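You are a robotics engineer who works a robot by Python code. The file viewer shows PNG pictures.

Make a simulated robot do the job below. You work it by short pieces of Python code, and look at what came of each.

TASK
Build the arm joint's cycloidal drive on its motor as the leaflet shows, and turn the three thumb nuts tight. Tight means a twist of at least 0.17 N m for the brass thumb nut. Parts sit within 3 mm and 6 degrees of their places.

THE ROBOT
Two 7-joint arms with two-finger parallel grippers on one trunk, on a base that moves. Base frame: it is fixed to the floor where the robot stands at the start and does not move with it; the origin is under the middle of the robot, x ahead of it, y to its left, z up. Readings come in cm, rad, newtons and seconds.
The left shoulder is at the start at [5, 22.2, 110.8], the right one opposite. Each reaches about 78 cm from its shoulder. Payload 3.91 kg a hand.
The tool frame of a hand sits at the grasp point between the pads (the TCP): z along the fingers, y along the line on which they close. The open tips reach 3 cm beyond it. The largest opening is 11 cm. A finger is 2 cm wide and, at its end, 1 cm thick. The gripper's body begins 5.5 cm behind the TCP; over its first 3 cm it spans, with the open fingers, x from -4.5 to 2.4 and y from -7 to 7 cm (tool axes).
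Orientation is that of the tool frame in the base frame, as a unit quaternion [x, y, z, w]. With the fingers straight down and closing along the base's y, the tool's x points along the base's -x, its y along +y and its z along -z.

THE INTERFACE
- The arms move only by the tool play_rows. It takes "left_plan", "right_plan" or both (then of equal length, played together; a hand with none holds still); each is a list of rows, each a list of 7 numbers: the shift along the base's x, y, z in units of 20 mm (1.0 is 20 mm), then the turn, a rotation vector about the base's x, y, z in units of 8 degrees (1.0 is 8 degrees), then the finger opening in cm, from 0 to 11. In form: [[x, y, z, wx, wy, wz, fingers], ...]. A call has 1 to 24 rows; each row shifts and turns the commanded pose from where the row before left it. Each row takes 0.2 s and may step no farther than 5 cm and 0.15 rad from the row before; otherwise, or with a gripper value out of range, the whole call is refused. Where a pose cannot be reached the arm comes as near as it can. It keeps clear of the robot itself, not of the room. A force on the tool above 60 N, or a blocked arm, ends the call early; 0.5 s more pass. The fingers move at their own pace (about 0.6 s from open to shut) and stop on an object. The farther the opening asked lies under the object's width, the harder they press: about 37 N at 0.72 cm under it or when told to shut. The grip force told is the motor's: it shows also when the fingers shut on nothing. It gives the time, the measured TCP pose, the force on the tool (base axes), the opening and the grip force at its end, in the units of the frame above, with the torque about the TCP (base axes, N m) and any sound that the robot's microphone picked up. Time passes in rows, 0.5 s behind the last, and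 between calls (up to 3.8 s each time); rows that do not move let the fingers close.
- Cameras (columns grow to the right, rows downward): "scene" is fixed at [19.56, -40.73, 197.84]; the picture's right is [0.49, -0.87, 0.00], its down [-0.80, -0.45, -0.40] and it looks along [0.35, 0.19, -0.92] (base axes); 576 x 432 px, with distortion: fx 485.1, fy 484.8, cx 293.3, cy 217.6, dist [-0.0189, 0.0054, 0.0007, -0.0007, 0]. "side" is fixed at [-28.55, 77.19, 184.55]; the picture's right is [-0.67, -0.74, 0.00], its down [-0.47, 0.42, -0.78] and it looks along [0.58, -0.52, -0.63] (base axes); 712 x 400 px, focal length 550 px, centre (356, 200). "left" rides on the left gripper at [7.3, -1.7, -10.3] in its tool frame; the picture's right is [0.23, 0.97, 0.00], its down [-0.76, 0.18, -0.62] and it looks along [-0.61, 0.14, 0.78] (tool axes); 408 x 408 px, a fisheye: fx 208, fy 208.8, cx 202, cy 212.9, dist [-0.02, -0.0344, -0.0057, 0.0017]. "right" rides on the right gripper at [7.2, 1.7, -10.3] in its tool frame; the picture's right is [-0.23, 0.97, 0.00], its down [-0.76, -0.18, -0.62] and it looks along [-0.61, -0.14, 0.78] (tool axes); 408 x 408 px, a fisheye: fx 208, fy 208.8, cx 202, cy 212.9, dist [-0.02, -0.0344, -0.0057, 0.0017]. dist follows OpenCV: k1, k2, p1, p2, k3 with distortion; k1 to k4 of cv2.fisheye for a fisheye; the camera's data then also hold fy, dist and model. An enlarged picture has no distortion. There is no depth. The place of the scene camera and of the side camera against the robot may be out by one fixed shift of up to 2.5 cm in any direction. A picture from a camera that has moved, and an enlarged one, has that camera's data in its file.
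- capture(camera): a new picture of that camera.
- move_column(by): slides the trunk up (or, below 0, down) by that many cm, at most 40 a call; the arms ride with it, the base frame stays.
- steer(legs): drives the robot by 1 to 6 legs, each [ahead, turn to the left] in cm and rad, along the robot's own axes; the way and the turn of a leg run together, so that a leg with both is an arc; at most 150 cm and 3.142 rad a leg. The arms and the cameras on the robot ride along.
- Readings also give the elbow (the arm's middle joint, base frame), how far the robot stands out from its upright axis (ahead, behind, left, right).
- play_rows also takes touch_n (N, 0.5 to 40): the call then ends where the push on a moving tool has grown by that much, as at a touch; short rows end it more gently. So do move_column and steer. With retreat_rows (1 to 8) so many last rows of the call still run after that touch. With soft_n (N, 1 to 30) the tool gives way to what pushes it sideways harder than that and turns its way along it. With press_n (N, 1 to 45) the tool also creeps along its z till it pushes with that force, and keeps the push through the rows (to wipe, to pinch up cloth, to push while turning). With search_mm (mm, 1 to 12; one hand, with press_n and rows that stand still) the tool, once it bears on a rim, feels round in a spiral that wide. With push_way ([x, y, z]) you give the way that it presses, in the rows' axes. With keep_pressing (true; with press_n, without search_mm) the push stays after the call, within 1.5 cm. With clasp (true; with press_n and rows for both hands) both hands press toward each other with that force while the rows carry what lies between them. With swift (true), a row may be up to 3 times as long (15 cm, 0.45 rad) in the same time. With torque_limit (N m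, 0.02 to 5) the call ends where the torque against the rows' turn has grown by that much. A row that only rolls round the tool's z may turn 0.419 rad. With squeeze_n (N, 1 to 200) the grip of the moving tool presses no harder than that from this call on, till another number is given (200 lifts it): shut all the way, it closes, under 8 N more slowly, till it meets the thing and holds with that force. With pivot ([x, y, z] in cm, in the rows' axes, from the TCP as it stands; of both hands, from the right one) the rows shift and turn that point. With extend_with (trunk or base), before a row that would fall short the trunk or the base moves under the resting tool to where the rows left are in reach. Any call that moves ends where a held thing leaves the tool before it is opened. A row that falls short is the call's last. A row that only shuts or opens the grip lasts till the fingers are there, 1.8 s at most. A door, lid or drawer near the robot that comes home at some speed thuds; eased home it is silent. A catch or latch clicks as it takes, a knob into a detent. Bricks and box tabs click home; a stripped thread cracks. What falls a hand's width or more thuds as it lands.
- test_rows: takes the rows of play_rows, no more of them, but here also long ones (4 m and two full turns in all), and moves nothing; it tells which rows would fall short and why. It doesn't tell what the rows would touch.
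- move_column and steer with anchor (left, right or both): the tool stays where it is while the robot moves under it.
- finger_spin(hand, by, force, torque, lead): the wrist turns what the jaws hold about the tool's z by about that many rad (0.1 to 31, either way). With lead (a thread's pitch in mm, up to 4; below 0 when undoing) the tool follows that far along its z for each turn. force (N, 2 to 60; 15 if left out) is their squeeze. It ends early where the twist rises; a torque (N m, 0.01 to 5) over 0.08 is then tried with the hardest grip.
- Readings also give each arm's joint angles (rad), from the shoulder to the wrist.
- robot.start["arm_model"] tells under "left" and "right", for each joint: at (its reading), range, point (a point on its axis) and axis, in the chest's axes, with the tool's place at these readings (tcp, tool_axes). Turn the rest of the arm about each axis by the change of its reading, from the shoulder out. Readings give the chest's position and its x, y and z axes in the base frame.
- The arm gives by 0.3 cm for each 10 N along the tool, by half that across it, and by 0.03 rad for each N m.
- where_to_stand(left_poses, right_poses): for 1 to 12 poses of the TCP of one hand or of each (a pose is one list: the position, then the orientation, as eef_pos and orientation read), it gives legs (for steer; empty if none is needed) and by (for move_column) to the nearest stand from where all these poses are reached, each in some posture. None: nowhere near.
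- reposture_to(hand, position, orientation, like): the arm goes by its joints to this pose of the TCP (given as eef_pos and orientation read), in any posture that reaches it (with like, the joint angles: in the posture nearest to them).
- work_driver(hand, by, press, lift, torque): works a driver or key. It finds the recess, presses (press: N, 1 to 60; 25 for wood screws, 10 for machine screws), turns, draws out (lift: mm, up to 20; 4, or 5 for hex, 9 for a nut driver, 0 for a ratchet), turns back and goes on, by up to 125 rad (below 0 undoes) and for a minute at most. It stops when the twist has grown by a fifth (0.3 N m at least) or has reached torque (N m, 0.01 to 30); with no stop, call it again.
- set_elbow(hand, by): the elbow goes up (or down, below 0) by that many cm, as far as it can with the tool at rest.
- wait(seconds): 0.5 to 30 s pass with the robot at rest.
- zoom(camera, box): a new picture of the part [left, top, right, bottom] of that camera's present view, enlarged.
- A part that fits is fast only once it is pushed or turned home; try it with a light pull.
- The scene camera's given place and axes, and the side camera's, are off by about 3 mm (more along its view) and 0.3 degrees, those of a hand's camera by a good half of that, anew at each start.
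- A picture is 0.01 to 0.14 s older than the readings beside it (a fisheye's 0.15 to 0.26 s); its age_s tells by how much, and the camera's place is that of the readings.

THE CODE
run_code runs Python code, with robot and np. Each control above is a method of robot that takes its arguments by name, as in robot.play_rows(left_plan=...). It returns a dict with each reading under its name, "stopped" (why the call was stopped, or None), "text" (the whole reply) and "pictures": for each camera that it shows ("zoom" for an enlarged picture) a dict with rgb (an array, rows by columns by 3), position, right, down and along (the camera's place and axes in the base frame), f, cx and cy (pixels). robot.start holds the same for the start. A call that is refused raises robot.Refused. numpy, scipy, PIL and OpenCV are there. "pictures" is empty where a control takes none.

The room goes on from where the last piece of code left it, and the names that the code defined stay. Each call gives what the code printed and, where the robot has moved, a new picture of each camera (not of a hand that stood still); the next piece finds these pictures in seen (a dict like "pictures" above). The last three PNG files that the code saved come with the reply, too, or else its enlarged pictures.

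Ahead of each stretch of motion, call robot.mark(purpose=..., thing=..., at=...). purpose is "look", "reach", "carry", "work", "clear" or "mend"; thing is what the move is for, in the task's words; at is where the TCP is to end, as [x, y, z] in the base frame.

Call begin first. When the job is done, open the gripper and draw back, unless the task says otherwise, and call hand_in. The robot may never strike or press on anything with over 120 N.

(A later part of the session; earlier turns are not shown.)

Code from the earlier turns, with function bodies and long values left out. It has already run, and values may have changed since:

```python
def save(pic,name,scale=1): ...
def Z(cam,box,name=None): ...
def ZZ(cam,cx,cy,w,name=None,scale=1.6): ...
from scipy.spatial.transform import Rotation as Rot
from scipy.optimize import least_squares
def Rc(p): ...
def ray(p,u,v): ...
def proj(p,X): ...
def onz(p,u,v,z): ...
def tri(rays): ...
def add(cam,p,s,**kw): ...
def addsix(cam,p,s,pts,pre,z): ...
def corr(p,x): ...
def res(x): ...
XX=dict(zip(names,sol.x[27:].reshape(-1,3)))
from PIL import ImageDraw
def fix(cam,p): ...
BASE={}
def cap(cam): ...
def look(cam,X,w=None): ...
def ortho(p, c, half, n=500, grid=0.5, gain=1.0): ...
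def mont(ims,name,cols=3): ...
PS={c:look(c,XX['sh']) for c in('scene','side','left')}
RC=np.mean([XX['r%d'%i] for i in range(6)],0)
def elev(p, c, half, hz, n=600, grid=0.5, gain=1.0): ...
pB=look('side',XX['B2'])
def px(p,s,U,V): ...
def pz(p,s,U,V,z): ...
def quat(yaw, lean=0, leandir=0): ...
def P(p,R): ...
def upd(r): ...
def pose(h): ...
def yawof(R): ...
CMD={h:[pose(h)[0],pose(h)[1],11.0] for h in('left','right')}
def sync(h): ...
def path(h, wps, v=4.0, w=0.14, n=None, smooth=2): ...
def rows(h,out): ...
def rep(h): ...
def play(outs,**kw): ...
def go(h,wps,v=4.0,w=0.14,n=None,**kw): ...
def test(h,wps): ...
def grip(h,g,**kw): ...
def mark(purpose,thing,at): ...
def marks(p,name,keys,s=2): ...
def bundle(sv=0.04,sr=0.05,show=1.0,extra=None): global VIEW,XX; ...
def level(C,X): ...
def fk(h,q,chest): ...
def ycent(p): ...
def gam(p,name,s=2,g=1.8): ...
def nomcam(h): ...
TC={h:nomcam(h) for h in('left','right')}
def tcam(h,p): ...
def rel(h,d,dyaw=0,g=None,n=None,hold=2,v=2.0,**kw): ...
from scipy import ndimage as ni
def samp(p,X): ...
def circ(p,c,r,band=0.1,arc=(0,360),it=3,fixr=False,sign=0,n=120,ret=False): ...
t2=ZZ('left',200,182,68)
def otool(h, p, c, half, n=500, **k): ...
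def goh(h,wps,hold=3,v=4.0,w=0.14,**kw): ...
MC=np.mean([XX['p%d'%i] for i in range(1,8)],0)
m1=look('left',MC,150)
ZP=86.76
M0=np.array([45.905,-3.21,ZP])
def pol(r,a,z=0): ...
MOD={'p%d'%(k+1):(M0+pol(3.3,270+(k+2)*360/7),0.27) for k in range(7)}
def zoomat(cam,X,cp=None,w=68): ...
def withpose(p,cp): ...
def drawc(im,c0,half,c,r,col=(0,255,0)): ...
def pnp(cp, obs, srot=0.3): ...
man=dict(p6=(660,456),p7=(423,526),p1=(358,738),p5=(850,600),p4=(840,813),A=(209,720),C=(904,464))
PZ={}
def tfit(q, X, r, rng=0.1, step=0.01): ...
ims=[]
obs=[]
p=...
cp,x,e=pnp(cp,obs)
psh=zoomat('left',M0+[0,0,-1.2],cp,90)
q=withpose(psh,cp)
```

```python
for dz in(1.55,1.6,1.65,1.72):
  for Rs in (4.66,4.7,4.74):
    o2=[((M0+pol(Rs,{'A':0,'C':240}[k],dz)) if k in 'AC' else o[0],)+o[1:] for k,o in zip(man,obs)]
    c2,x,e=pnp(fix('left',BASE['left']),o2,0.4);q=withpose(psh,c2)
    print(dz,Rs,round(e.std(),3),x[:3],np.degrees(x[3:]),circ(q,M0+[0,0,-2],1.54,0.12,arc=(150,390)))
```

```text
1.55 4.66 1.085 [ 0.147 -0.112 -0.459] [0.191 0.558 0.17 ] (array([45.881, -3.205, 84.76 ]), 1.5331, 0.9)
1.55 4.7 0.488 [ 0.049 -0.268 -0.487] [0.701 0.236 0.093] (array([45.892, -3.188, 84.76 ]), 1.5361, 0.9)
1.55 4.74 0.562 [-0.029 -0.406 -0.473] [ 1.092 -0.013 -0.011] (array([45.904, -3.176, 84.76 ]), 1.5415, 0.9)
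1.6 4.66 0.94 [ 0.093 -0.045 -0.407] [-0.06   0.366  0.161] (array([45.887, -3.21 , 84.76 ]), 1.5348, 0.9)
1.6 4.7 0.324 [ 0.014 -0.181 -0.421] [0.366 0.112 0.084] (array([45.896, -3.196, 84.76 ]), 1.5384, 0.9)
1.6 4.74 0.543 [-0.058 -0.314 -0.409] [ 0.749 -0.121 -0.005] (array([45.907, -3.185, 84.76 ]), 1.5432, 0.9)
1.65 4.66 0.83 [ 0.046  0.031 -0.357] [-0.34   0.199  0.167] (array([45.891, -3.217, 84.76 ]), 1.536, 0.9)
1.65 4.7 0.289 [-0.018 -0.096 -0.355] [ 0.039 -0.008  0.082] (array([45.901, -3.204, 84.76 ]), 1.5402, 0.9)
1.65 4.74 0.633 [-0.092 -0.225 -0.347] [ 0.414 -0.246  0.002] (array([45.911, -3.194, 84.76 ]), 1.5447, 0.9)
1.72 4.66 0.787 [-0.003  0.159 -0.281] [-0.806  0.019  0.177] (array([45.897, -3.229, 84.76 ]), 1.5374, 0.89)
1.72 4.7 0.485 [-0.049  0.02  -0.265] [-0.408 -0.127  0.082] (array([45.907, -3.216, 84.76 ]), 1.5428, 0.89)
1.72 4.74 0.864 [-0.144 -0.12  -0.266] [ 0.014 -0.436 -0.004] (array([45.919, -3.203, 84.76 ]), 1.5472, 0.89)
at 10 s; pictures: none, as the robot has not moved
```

```python
for k,a in zip('ABC',(0,120,240)): MOD[k]=(M0+pol(4.7,a,1.65),0.2)
OFF={'left':np.zeros(3),'right':np.zeros(3)}
def camfromtool(h,p,R,base):
    q=dict(base);q['position']=p+R.apply(TC[h]['position'])
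    for k in('right','down','along'):q[k]=R.apply(TC[h][k])
    return q
def toolfromcam(h,cp):
    R=Rot.from_matrix(Rc(cp).T@Rc(TC[h]));return cp['position']-R.apply(TC[h]['position']),R
def locate(h,keys,rng=0.16,name=None,srot=0.25,ring=None,cp0=None):
    cap(h);prior=camfromtool(h,CMD[h][0]-OFF[h],CMD[h][1],BASE[h]);cp=cp0 or prior
    P={k:zoomat(h,MOD[k][0],cp) for k in keys}
    # coarse common shift first
    a=np.linspace(0,2*np.pi,24,endpoint=False);e=np.c_[np.cos(a),np.sin(a),0*a]
    g=np.arange(-rng,rng+1e-9,0.02);D=np.array([[i,j,0] for i in g for j in g]);S=0
    for k in keys:
        X,r=MOD[k];q=withpose(P[k],cp)
        I=[np.log(samp(q,X+D[:,None,:]+e[None]*(r+d)).mean(2)+10) for d in(-0.1,-0.04,0.03)]
        S=S+np.sqrt(np.abs(I[2]-I[1])+1e-3).mean(1)-np.sqrt(np.abs(I[1]-I[0])+1e-3).mean(1)
    cp=corr(cp,np.r_[-D[S.argmax()],0,0,0])
    for rg in(0.1,0.04):
        obs=[];ims=[]
        for k in keys:
            X,r=MOD[k];q=withpose(P[k],cp);c,s=tfit(q,X,r,rg);obs.append((X,P[k],*proj(q,c)[0]))
            ims.append(drawc(ortho(q,X,0.5,170,grid=0),X,0.5,c,r))
        cp,x,er=pnp(prior,obs,srot)
    p,R=toolfromcam(h,cp)
    print('locate rms %.2f max %.2f'%(er.std(),np.abs(er).max()),'tool',p,'cmd-true',CMD[h][0]-p,'rot err',np.degrees((R*CMD[h][1].inv()).as_rotvec()))
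    OFF[h]=CMD[h][0]-p
    if name: mont(ims,name,7)
    return cp,p,R
cp,p,R=locate('left',list(man),name='b.png')
t3=ZZ('left',200,182,68);tq=tcam('left',t3)
c,rr,inl=circ(tq,[0,0,2.45],0.712,0.1);print(c,rr,inl)
hc=circ(tq,[-0.2,0,2.45],0.335,0.07,arc=(150,390));print(hc)
print('collar',[circ(tq,[0,0,z],0.94,0.1,arc=(-45,45),fixr=True) for z in(3.25,3.4)])
print('hole',p+R.apply(hc[0])-M0,'cam',p+R.apply(c)-M0)
mont([drawc(drawc(otool('left',t3,[0,0,2.45],1.3,gain=1.4),[0,0],1.3,c,rr),[0,0],1.3,hc[0],hc[1]),ortho(withpose(zoomat('left',M0,cp),cp),M0+[0,0,-.15],0.65,500,grid=.3,gain=1.5)],'a.png')
```

```text
locate rms 0.25 max 0.60 tool [45.759 -3.164 92.786] cmd-true [ 0.191 -0.086  0.114] rot err [-0.131 -0.003  0.008]
[ 0.154 -0.001  2.45 ] 0.7159 0.75
(array([-0.209, -0.026,  2.45 ]), 0.3668, 0.78)
collar [(array([-0.047, -0.067,  3.25 ]), 0.94, 0.79), (array([0.151, 0.028, 3.4  ]), 0.94, 0.72)]
hole [-0.107  0.248  3.576] cam [-0.154 -0.114  3.577]
at 10 s; pictures: b.png, a.png
```

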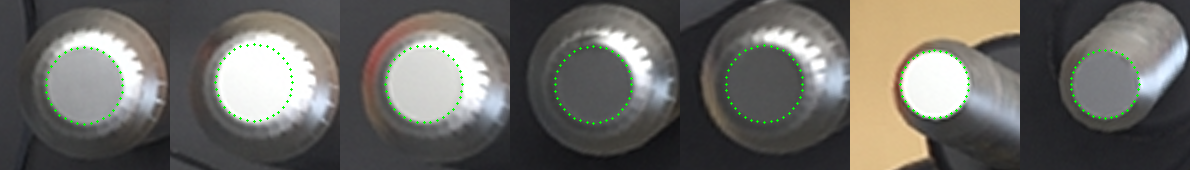

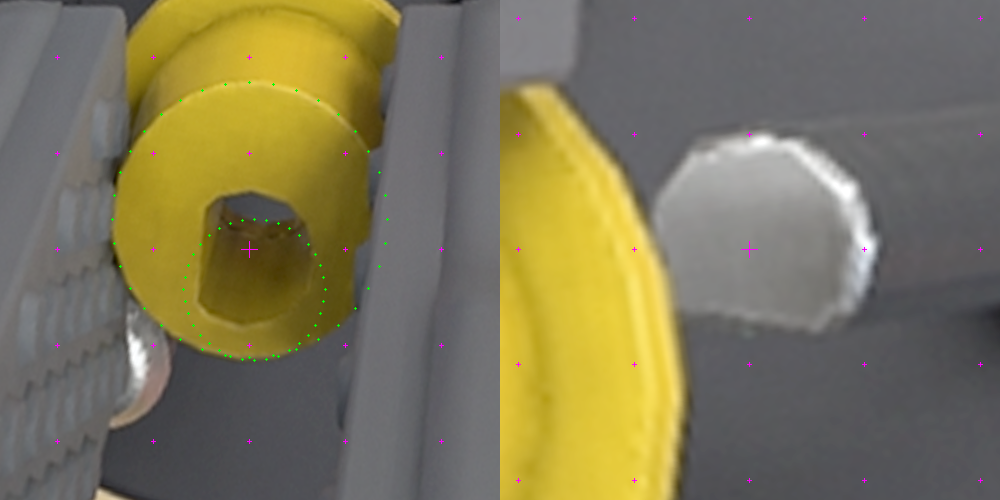

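```python
for arcs in ((-50,200),):
    print(circ(tcam('left',t2),[0.06,-.03,2.45],0.712,0.06,arc=arcs),circ(tq,[0.15,0,2.45],0.712,0.06,arc=arcs))
hc=circ(tq,[-0.05,0,2.45],0.335,0.05,arc=(150,390));print(hc,circ(tcam('left',t2),[-0.14,-.02,2.45],0.335,0.05,arc=(150,390)))
Xc=p+R.apply(c)
ims=[]
for cn in('scene','side','right'):
    q=look(cn,Xc+[0,0,-1.5]);ims.append(elev(q,np.r_[M0[:2],88.5],3,3,500,gain=1.4))
qs=withpose(zoomat('left',M0,cp),cp)
ims.append(ortho(qs,M0+[0,0,-.15],0.45,500,grid=0,gain=1.2))
for cn in('scene','side'): ims.append(ortho(fix(cn,PS[cn]['raw']),M0+[0,0,-.1],0.45,500,grid=0))
mont(ims,'a.png')
```

```text
(array([ 0.062, -0.029,  2.45 ]), 0.7124, 1.0) (array([ 0.156, -0.007,  2.45 ]), 0.7205, 0.97)
(array([-0.041,  0.019,  2.45 ]), 0.3444, 0.97) (array([-0.137, -0.012,  2.45 ]), 0.349, 1.0)
at 10 s; pictures: a.png
```

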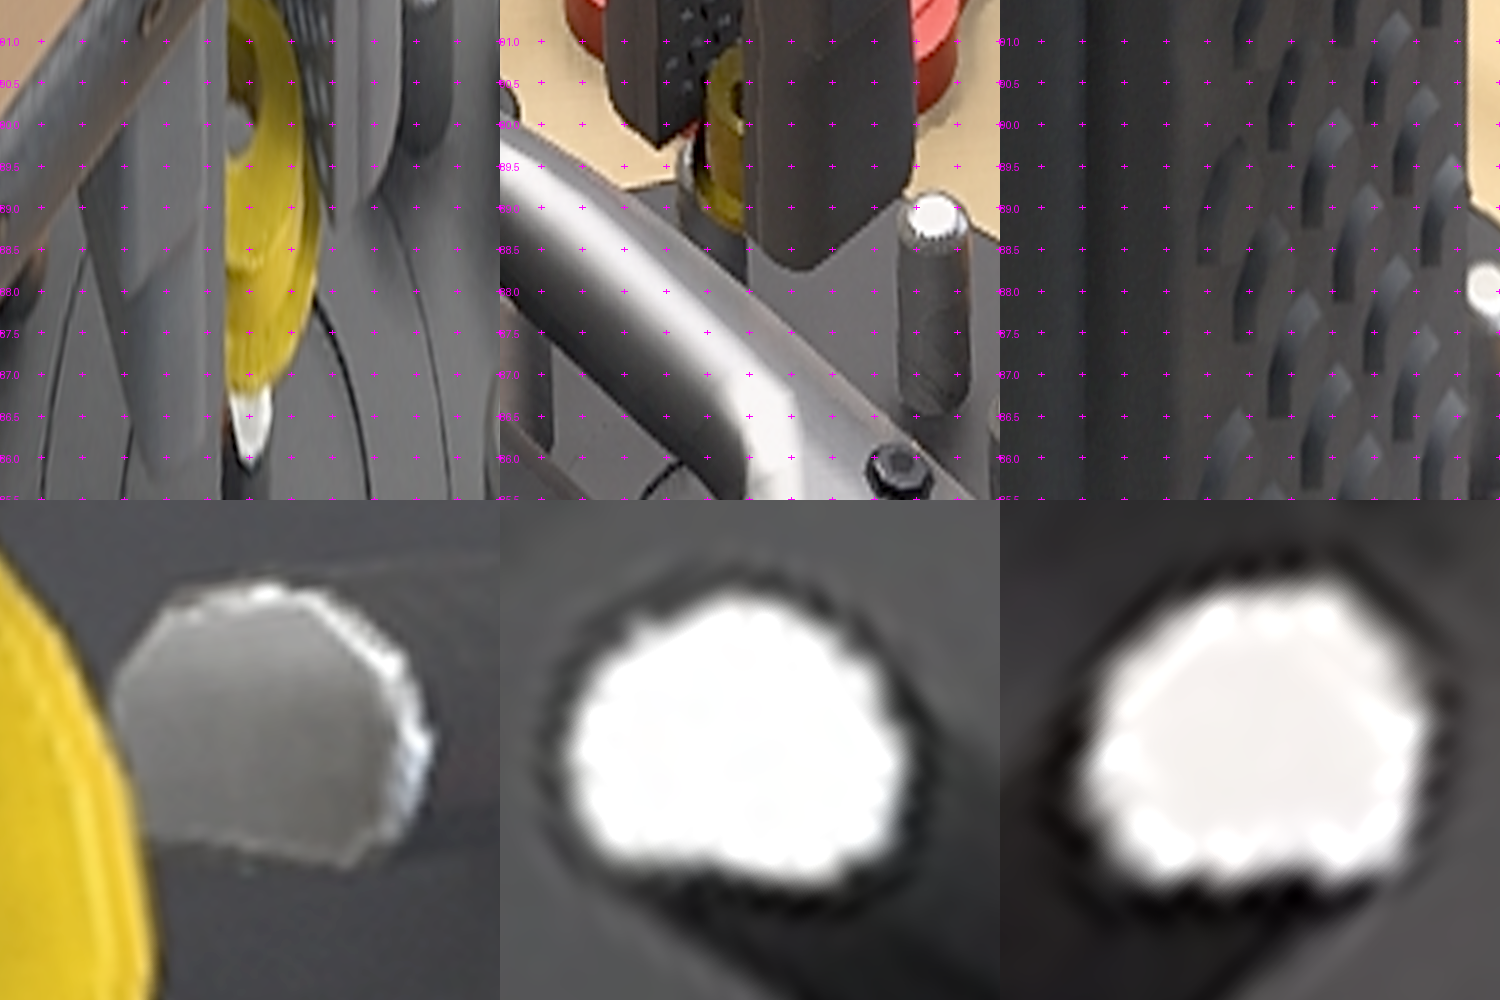

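```python
def aim(h,p,R,pt,target,dyaw=0,hold=3,n=None,v=1.5,**kw):
    # move so that tool point pt comes to target (model frame); p,R = true pose now
    Rn=Rot.from_euler('z',dyaw,degrees=True)*R
    d=np.array(target)-Rn.apply(pt)-p
    print('move',d);return rel(h,d,dyaw,hold=hold,n=n,v=v,**kw)
hole=np.array([-0.04,0.01,2.45])
r=aim('left',p,R,hole,[M0[0],M0[1],86.61+0.25+0.95],dyaw=-8,n=4)
cp,p,R=locate('left',['p6','p7','p1','p5','p4','A','C'],name='b.png')
t3=ZZ('left',200,182,68);tq=tcam('left',t3)
c,rr,inl=circ(tq,[0.15,0,2.45],0.712,0.08,arc=(-50,200));hc=circ(tq,c+[-0.2,0.02,0],0.345,0.05,arc=(150,390));print(c,rr,hc)
print('hole',p+R.apply(hc[0])-M0)
gam(ZZ('left',200,170,130),'a.png',2,1.4)
```

```text
move [ 0.149 -0.082 -2.526]
left t=11.4 pos [46.06 -3.37 90.34] err [-0.039 -0.038 -0.034] yaw 78.6 rerr [0.   0.   0.05] F [-0.2, -0.4, 0.8] M [-0.01, -0.01, 0.0] w 1.33 18.0 
   q [1.634, 0.093, -1.719, 1.34, -1.475, 1.445, -0.534] elb [34.89, 23.0, 112.88] chest [0.09, -0.06, 111.2]
stopped: None ["left joints allow a turn about the tool's z of: [2.443, -3.491]"]
locate rms 0.28 max 0.62 tool [46.012 -3.396 90.159] cmd-true [0.087 0.064 0.214] rot err [-0.052  0.149  0.246]
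[ 0.155 -0.007  2.45 ] 0.7205 (array([-0.043,  0.016,  2.45 ]), 0.3452, 1.0)
hole [ 0.093 -0.142  0.949]
at 11 s; pictures: scene, left, side, b.png, a.png
```

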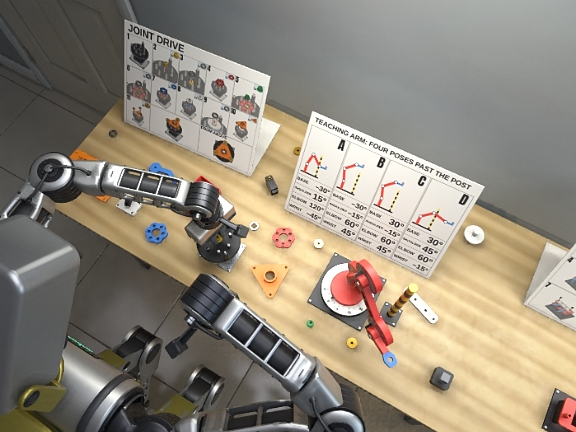

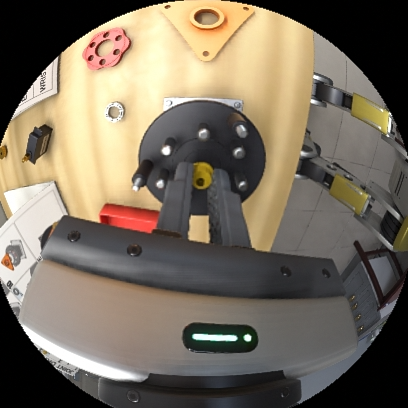

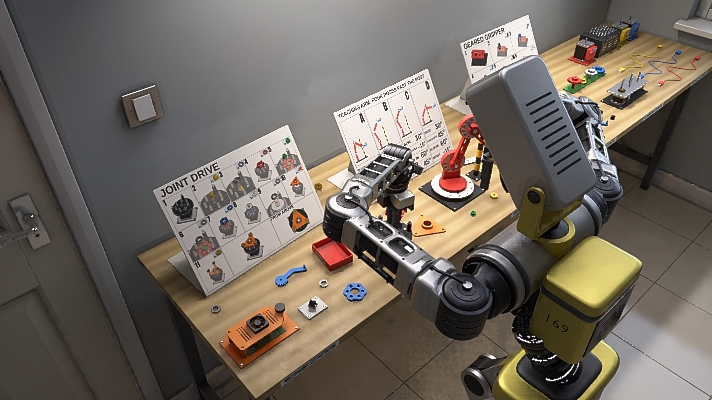

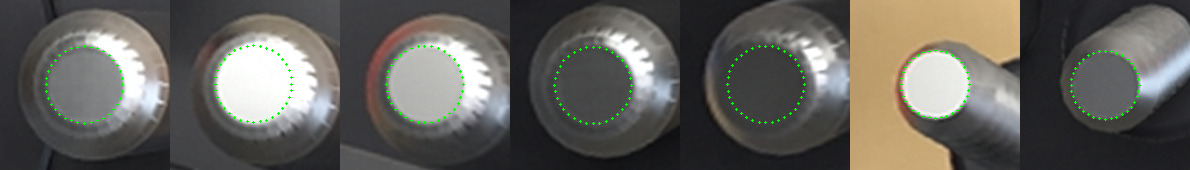

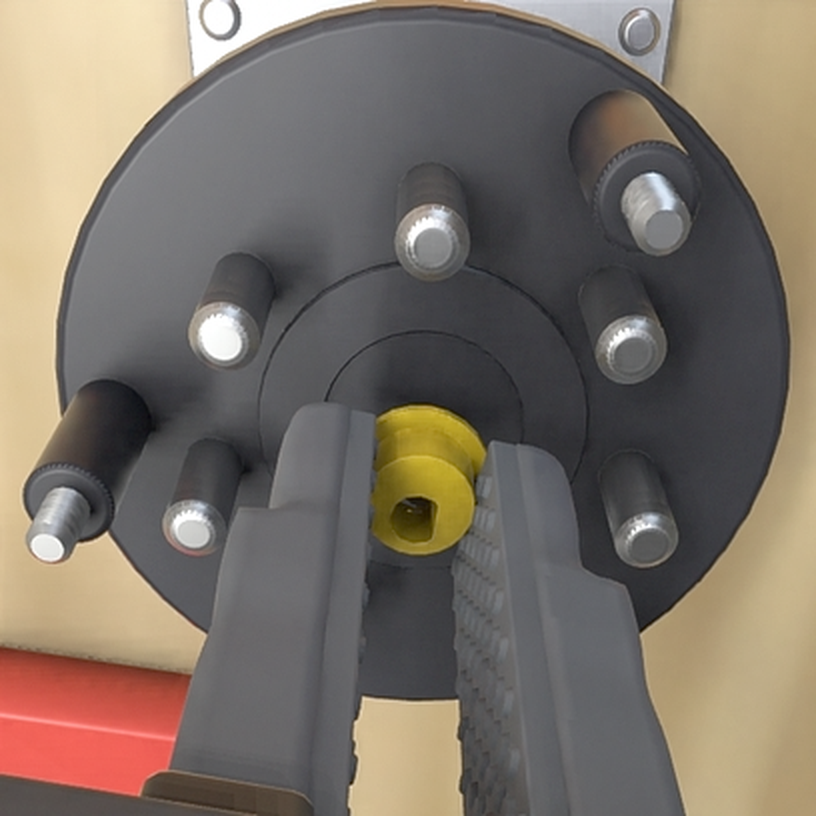

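```python
hole=np.array([-0.043,0.012,2.45])
r=aim('left',p,R,hole,[M0[0],M0[1],p[2]-2.45],n=1,hold=3)
KL=['p6','p7','p1','p5','p4','A','C']
cp,p,R=locate('left',KL)
print('hole',p+R.apply(hole)-M0)
```

```text
move [-0.097  0.143  0.   ]
left t=12.3 pos [45.87 -3.24 90.32] err [-0.132 -0.052 -0.054] yaw 78.6 rerr [0.   0.   0.05] F [-0.3, 0.0, 0.4] M [0.01, 0.01, 0.01] w 1.33 18.3 
   q [1.635, 0.096, -1.719, 1.346, -1.475, 1.445, -0.532] elb [34.97, 23.08, 112.71] chest [0.09, -0.06, 111.2]
stopped: None ["left joints allow a turn about the tool's z of: [2.443, -3.491]"]
locate rms 0.28 max 0.55 tool [45.955 -3.289 90.171] cmd-true [0.047 0.101 0.203] rot err [-0.003  0.013  0.332]
hole [ 0.046 -0.035  0.961]
at 12 s; pictures: scene, side, 154_zoom.png, 155_zoom.png, 156_zoom.png
```

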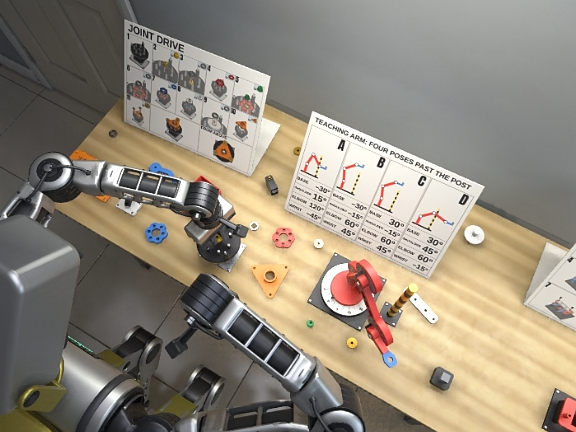

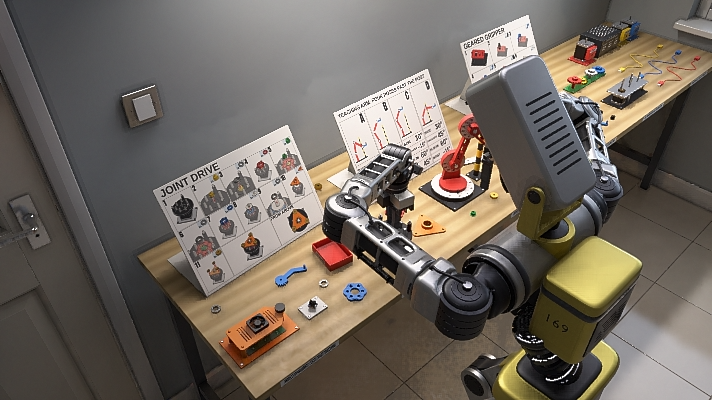

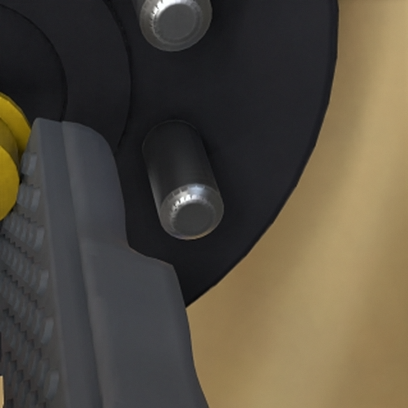

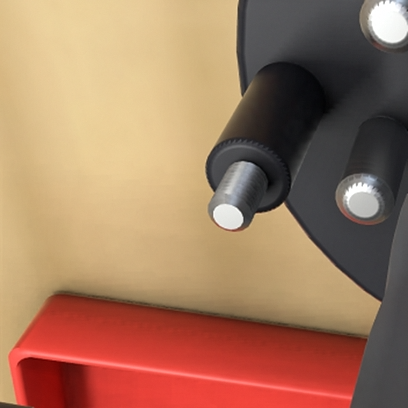

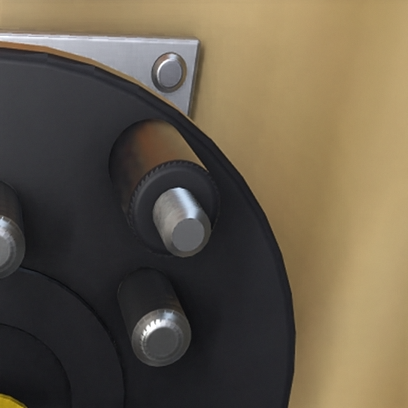

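```python
def down(h,steps,dxy=(0,0),touch=4,**kw):
    p0,R0,g=CMD[h];o=[];z=0
    for s in steps:
        z+=s;o.append([p0+[dxy[0],dxy[1],-z],R0,g])
    r=play({h:o},touch_n=touch,**kw);return r
z0=p[2]
r=down('left',[0.05,0.12,0.12,0.15,0.15]+[0.3]*4+[0.15]*4,(-0.04,0.03))
cp,p,R=locate('left',KL,rng=0.3,name='b.png')
print('hole',p+R.apply(hole)-M0)
t3=ZZ('left',200,182,68);tq=tcam('left',t3);print(circ(tq,[0.15,0,2.45],0.712,0.08,arc=(-50,200)))
gam(ZZ('left',200,170,110),'a.png',2,1.4)
```

```text
left t=15.6 pos [45.89 -3.21 88.21] err [-0.072 -0.052  0.226] yaw 78.6 rerr [0.   0.   0.05] F [0.4, 0.0, -0.1] M [0.02, -0.03, -0.01] w 1.33 18.1 
   q [1.599, 0.094, -1.744, 1.342, -1.503, 1.412, -0.529] elb [34.99, 22.99, 111.57] chest [0.09, -0.06, 111.2]
stopped: stopped in row 13 (left hand): the force on the tool changed by as much as was asked; the commanded pose now lies on the row's line, as far along as the tool got ["left joints allow a turn about the tool's z of: [2.443, -3.491]", "stopped in row 13 (left hand): the force on the tool changed by as much as was asked; the commanded pose now lies on the row's line, as far along as the tool got"]
locate rms 1.22 max 2.99 tool [45.893 -3.227 87.97 ] cmd-true [-0.003  0.017  0.24 ] rot err [-0.106 -0.595  0.057]
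hole [ 0.01   0.023 -1.24 ]
(array([ 0.154, -0.007,  2.45 ]), 0.7198, 0.82)
at 16 s; pictures: scene, left, side, b.png, a.png
```

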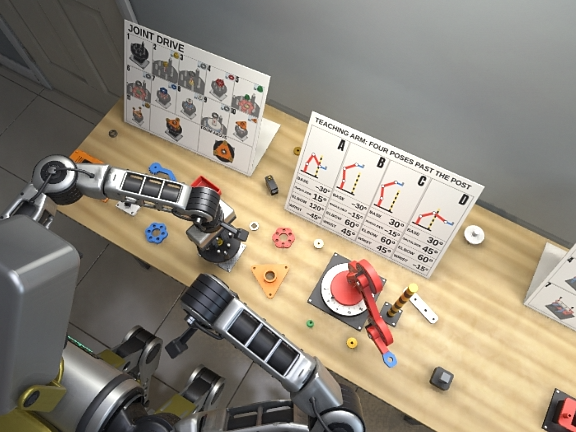

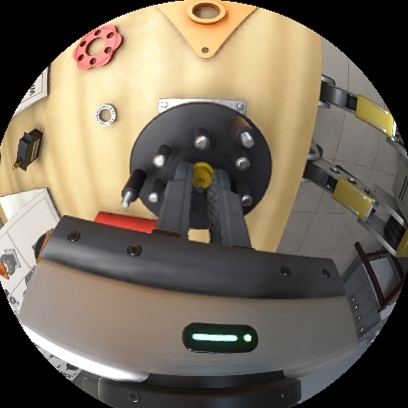

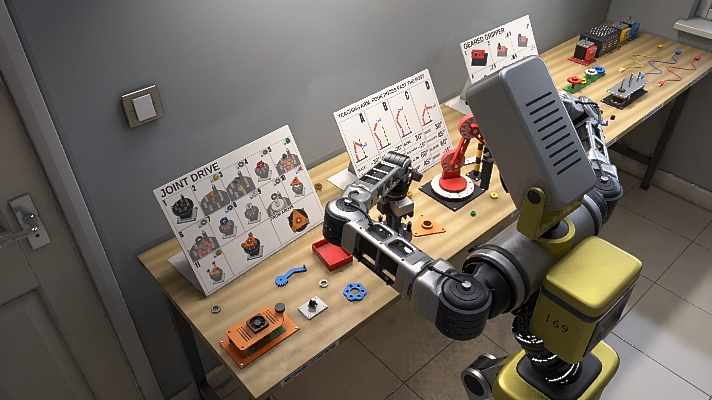

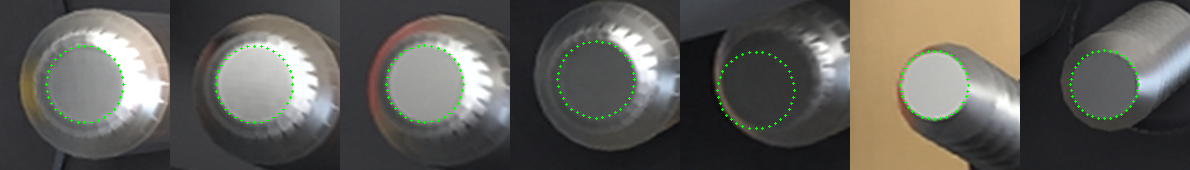

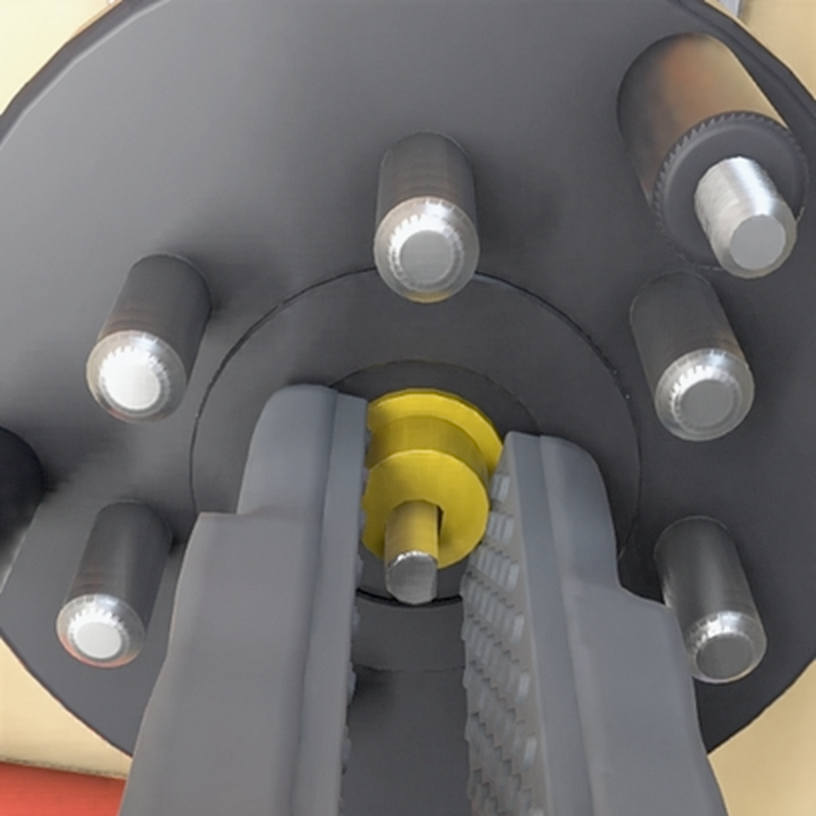

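```python
def pnp(cp,obs,srot=0.3):
    def f(x,ob):
        q=corr(cp,x);r=[proj(withpose(p,q),X)[0]-[u,v] for X,p,u,v in ob]
        return np.r_[np.ravel(r)/0.5,x[3:]/np.radians(srot),x[:3]/1.0]
    def solve(ob):
        s=least_squares(f,np.zeros(6),args=(ob,),x_scale=[1,1,1,.05,.05,.05]);return s
    ob=list(obs);s=solve(ob)
    while len(ob)>4 and np.abs(f(s.x,ob)[:2*len(ob)]).max()*.5>0.9:
        c=[solve(ob[:i]+ob[i+1:]) for i in range(len(ob))];i=int(np.argmin([a.cost for a in c]));s=c[i];ob.pop(i)
    if len(ob)<len(obs):print('  dropped',len(obs)-len(ob))
    return corr(cp,s.x),s.x,f(s.x,ob)[:2*len(ob)].reshape(-1,2)*.5
cp,p,R=locate('left',KL)
print('cam top',p+R.apply([0.154,-0.007,2.45])-M0)
mark('clear','yellow cam',CMD['left'][0]+[0,0,6])
r=play({'left':[[CMD['left'][0],CMD['left'][1],2.3]]*2})
B2=XX['B2'].copy();o=np.array([0.05,0.05,0.2])
mark('reach','bearing',[B2[0],B2[1],81.1])
p0=CMD['left'][0]
r=goh('left',[(p0+[0,0,3],None,2.3),(p0+[0.2,1,6],None,3),([48,12,93.5],None,3.6),(B2+o+[0,0,9],None,3.6),(B2+o+[0,0,5],None,3.6)],hold=4)
def ringfit(h,X,r,rng=0.3,pic=None):
    # black seal ring of a bearing, in the tool frame
    pass
tb=ZZ('left',200,165,68);gam(tb,'a.png',2,1.2)
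Xt=CMD['left'][1].inv().apply(B2-(CMD['left'][0]-o));print(Xt)
mont([otool('left',tb,Xt,1.6),ortho(look('scene',M0),M0+[0,0,-1.2],1.6),ortho(look('side',M0),M0+[0,0,-1.2],1.6)],'b.png')
```

```text
dropped 1
  dropped 1
locate rms 0.21 max 0.40 tool [45.894 -3.256 88.044] cmd-true [-0.004  0.046  0.166] rot err [-0.093  0.173  0.307]
cam top [-0.041 -0.203 -1.166]
left t=16.3 pos [45.88 -3.21 88.2 ] err [-0.01  0.   -0.01] yaw 78.6 rerr [0. 0. 0.] F [-0.5, 0.1, 0.2] M [-0.02, 0.06, -0.03] w 2.25 0.0 
   q [1.599, 0.094, -1.744, 1.342, -1.503, 1.412, -0.529] elb [34.99, 22.99, 111.57] chest [0.09, -0.06, 111.2]
stopped: None ["left joints allow a turn about the tool's z of: [2.443, -3.491]"]
left t=19.4 pos [48.91 18.35 83.84] err [ 0.05  -0.273  0.07 ] yaw 78.7 rerr [0.27 0.22 0.16] F [0.4, 0.5, -1.0] M [-0.01, 0.03, 0.0] w 3.53 0.2 
   q [1.536, 0.654, -1.794, 1.539, -1.592, 1.328, -0.878] elb [29.55, 38.98, 109.73] chest [0.09, -0.06, 111.18]
stopped: None ["left joints allow a turn about the tool's z of: [2.094, -3.84]"]
[0. 0. 5.]
at 19 s; pictures: scene, left, side, a.png, b.png
```

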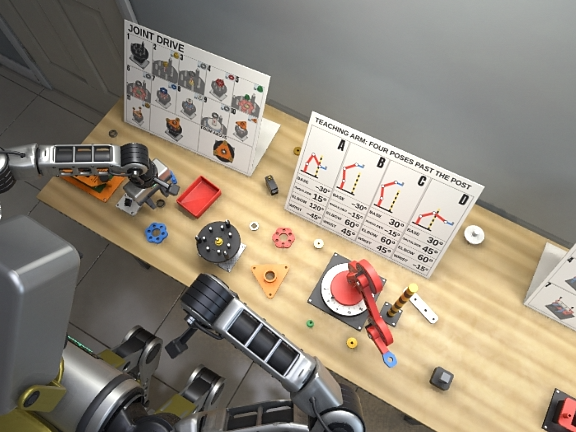

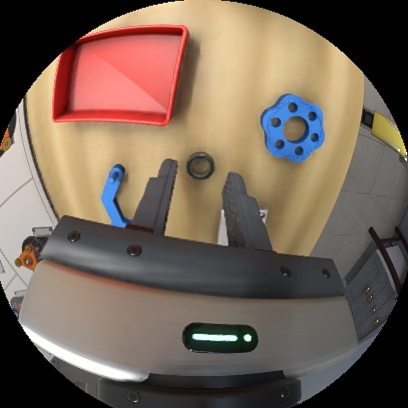

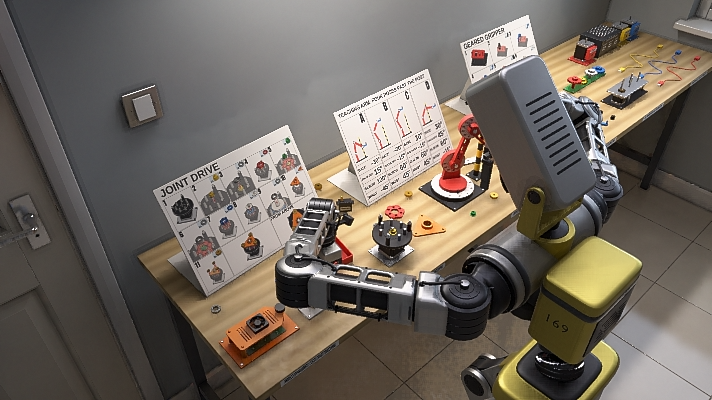

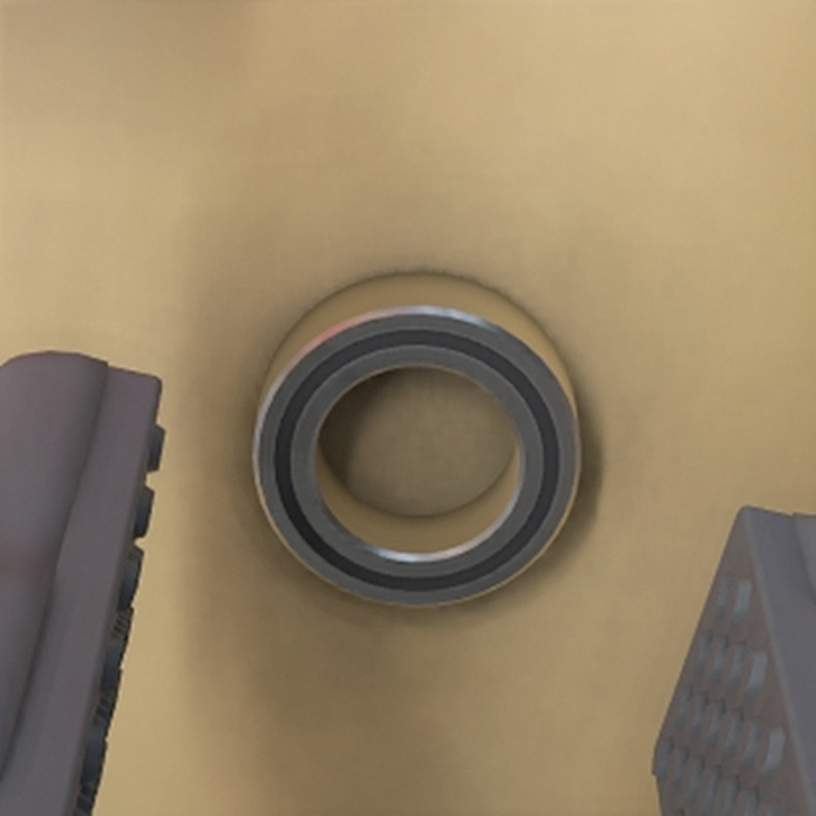

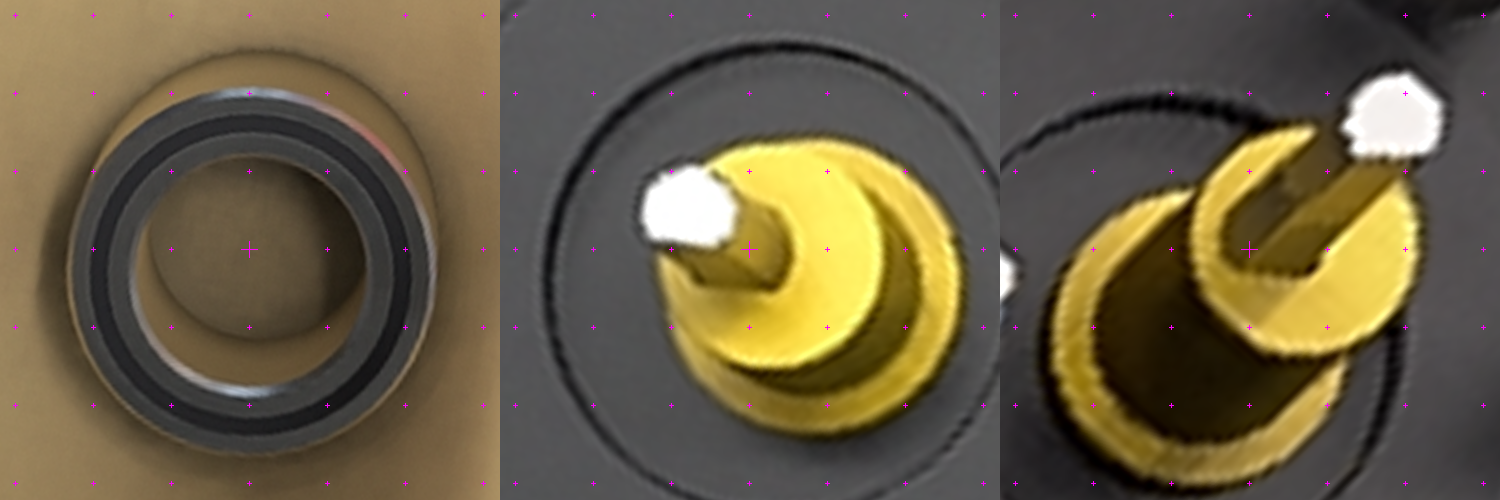

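```python
def ridge(p,c,r,band=0.12,arc=(0,360),it=3,n=120,wid=0.06):
    c=np.array(c,float);a=np.radians(np.linspace(arc[0],arc[1],n,endpoint=False));e=np.c_[np.cos(a),np.sin(a),0*a]
    for k in range(it):
        t=r+np.linspace(-band,band,61);f_=lambda d:np.log(samp(p,c+e[:,None,:]*(t+d)[None,:,None]).mean(2)+8)
        G=(f_(wid+.02)-f_(wid-.02))+(f_(-wid-.02)-f_(-wid+.02))-np.abs((f_(wid+.02)-f_(wid-.02))-(f_(-wid-.02)-f_(-wid+.02)))*.7
        G=ni.gaussian_filter(G,(1,0.008/(t[1]-t[0])));j=G.argmax(1);ok=(j>0)&(j<60)&(G.max(1)>0.2*np.median(G.max(1)))
        Q=(c+e*t[j][:,None])[ok,:2];f=lambda x:np.linalg.norm(Q-x[:2],axis=1)-x[2]
        s=least_squares(f,[c[0],c[1],r],loss='cauchy',f_scale=0.01);c[:2]=s.x[:2];r=s.x[2];band=max(band*.6,.04)
    return c,round(float(r),4),round(float((np.abs(f(s.x))<0.02).sum()/n),2)
print(ridge(fix('side',pB['raw']),XX['B2'],0.97,0.2))
for k in('B1','B3'):
    for cn in('scene','side'):print(k,cn,ridge(look(cn,XX[k]),XX[k],0.97,0.2))
def depthfit(fit,cam,c,r0,r,**k):
    # slide along the view ray until the fitted radius equals the true radius r0
    c=np.array(c,float)
    for i in range(2):
        c,rr,inl=fit(cam,c,r if i==0 else r0,**k);o=np.array(cam['position']);c=o+(c-o)*r0/rr
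    return c,inl
print(ridge(tcam('left',tb),[-0.13,0,5],0.97))
# cam on the motor, seen from the fixed cameras
for cn in('scene','side'):
    q=look(cn,M0);print(cn,circ(q,M0+[-.03,-.2,-1.17],0.712,0.15)[0]-M0,[tfit(q,MOD[k][0],0.27,0.15)[0]-MOD[k][0] for k in('p1','p4','p6')])
save(look('scene',RC),'a.png')
```

```text
(array([48.801, 18.597, 78.57 ]), 0.9802, 1.0)
B1 scene (array([55.672, -7.053, 78.571]), 0.9804, 1.0)
B1 side (array([55.68 , -7.088, 78.571]), 1.0008, 0.44)
B3 scene (array([60.172, 43.836, 78.572]), 0.978, 1.0)
B3 side (array([60.193, 43.864, 78.572]), 0.9799, 1.0)
(array([-0.16 , -0.005,  5.   ]), 0.9721, 1.0)
scene [-0.044 -0.143 -1.17 ] [array([ 0.01 , -0.015,  0.   ]), array([0.028, 0.007, 0.   ]), array([0.005, 0.008, 0.   ])]
side [ 0.034 -0.324 -1.17 ] [array([-0.013, -0.038,  0.   ]), array([ 0.008, -0.01 ,  0.   ]), array([-0.002,  0.005,  0.   ])]
at 19 s; pictures: a.png
```

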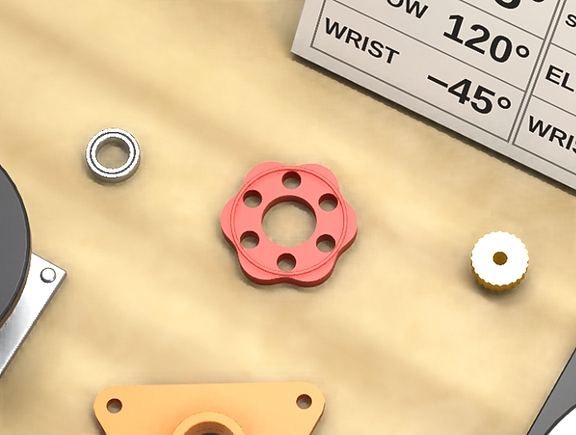

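```python
def toolmove(h,c,want,**k):
    d=CMD[h][1].apply(np.array(c)-np.array(want));return rel(h,d,**k)
c,inl=depthfit(ridge,tcam('left',tb),[-0.16,0,5],0.98,0.972);print(c)
r=toolmove('left',c,[0,0,2.52],g=3.1,n=4)
tb=ZZ('left',200,182,68);c,inl=depthfit(ridge,tcam('left',tb),[0,0,2.52],0.98,0.98,band=0.2);print(c,inl)
if abs(c[0])<0.2 and abs(c[1])<0.2 and 2.3<c[2]<2.65:
    r=grip('left',0,squeeze_n=20)
    tb=ZZ('left',200,182,68);c,inl=depthfit(ridge,tcam('left',tb),c,0.98,0.98,band=0.15,arc=(-60,215));print(c,inl)
gam(tb,'a.png',2,1.3)
```

```text
[-0.22   0.008  5.124]
left t=20.7 pos [49.04 18.83 81.17] err [ 0.144 -0.01   0.005] yaw 78.7 rerr [-0.25 -0.06  0.16] F [-0.3, 0.6, 0.2] M [0.0, 0.0, -0.01] w 3.16 0.0 
   q [1.485, 0.649, -1.808, 1.504, -1.62, 1.276, -0.897] elb [29.71, 38.69, 108.7] chest [0.09, -0.06, 111.18]
stopped: None ["left joints allow a turn about the tool's z of: [2.094, -3.84]"]
[ 0.988 -0.185  0.964] 0.46
at 21 s; pictures: scene, left, side, a.png
```

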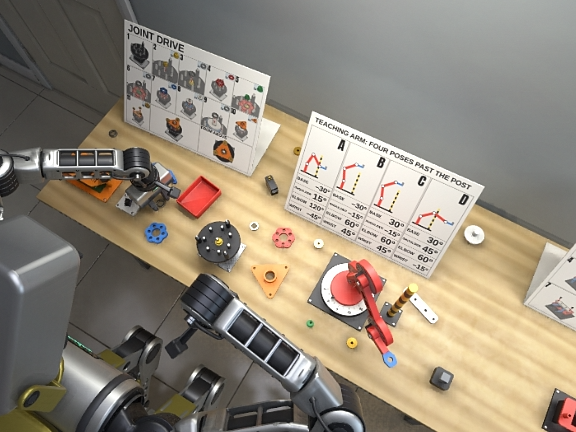

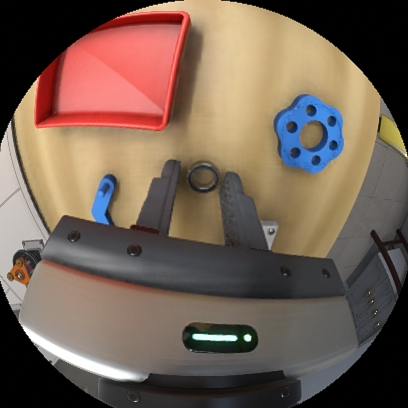

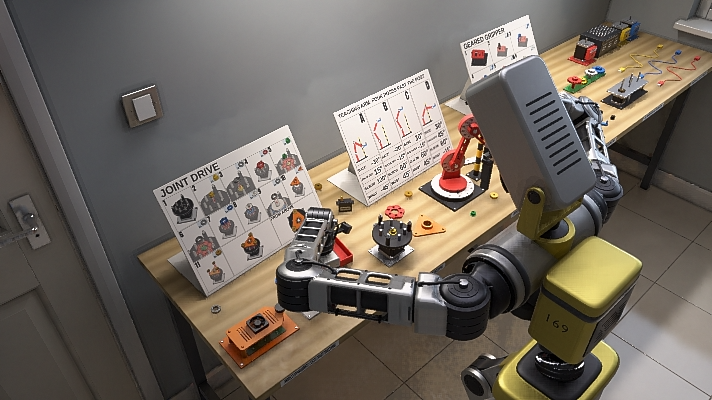

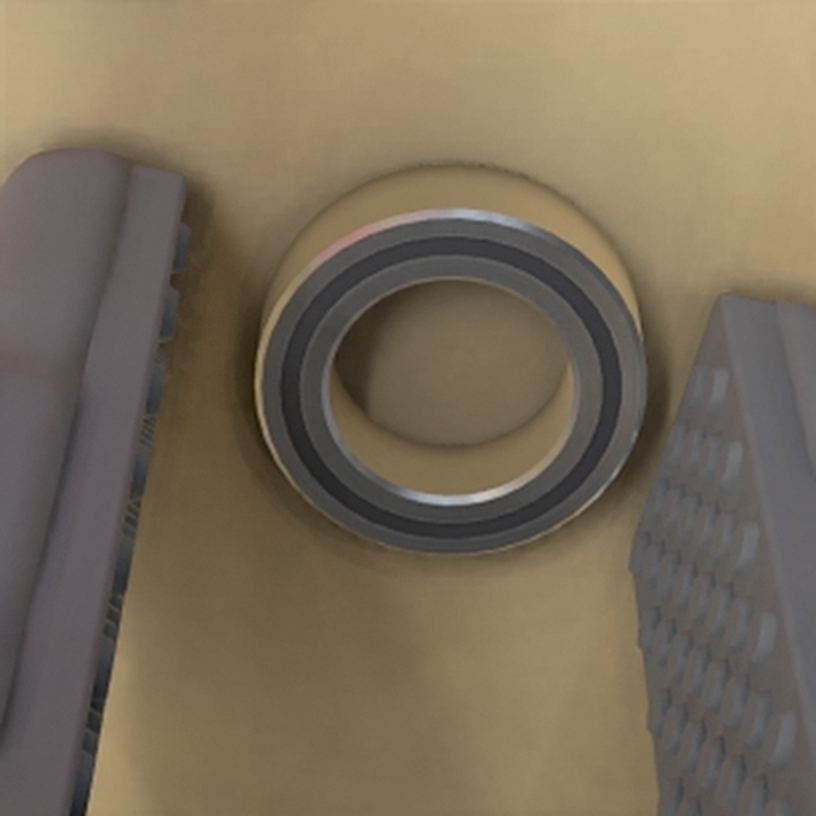

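```python
def bfit(cam,c,rng=0.35,arc=(0,360),depth=True):
    c=np.array(c,float);a=np.radians(np.linspace(*arc,40,endpoint=False));e=np.c_[np.cos(a),np.sin(a),0*a]
    g=np.arange(-rng,rng+1e-9,0.02);D=np.array([[i,j,0] for i in g for j in g])
    I=[np.log(samp(cam,c+D[:,None,:]+e[None]*r).mean(2)+8) for r in(0.87,0.98,1.09)]
    s=np.clip(np.minimum(I[0]-I[1],I[2]-I[1]),-0.3,0.3).mean(1);c=c+D[s.argmax()]
    if not depth: return ridge(cam,c,0.98,0.05,arc=arc)
    return depthfit(ridge,cam,c,0.98,0.98,band=0.05,arc=arc)
c,inl=bfit(tcam('left',tb),[0,0,2.52]);print(c,inl)
mont([drawc(otool('left',tb,[0,0,c[2]],1.6,gain=1.3),[0,0],1.6,c,0.98)],'a.png')
```

```text
[0.215 0.139 2.493] 1.0
at 21 s; pictures: a.png
```

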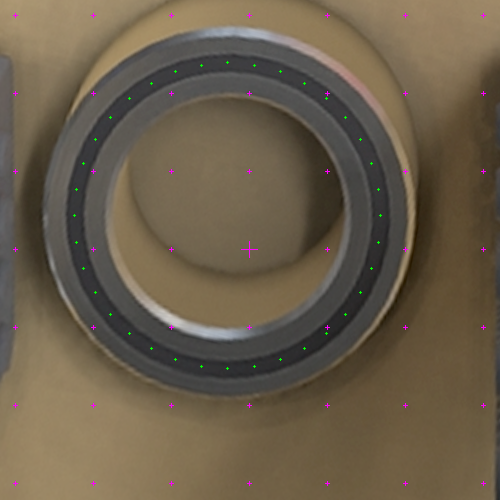

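```python
p0,R0,_=CMD['left'];p1=p0+R0.apply([0.17,0.12,0])
r=play({'left':[[p1,R0,2.8],[p1,R0,2.6],[p1,R0,0]]},squeeze_n=20)
tb=ZZ('left',200,182,68);c,inl=bfit(tcam('left',tb),[0,0,2.5],arc=(-60,215));print(c,inl)
gam(tb,'a.png',2,1.3)
```

```text
left t=21.7 pos [48.85 18.59 81.16] err [ 0.105 -0.107 -0.005] yaw 78.6 rerr [-0.25 -0.06 -0.  ] F [-0.7, -0.2, -0.9] M [-0.03, -0.01, 0.01] w 2.32 17.7 
   q [1.487, 0.651, -1.808, 1.515, -1.623, 1.276, -0.89] elb [29.79, 38.42, 108.76] chest [0.09, -0.06, 111.18]
stopped: None ["left joints allow a turn about the tool's z of: [2.094, -3.84]"]
[ 0.087 -0.024  2.479] 1.0
at 22 s; pictures: scene, left, side, a.png
```

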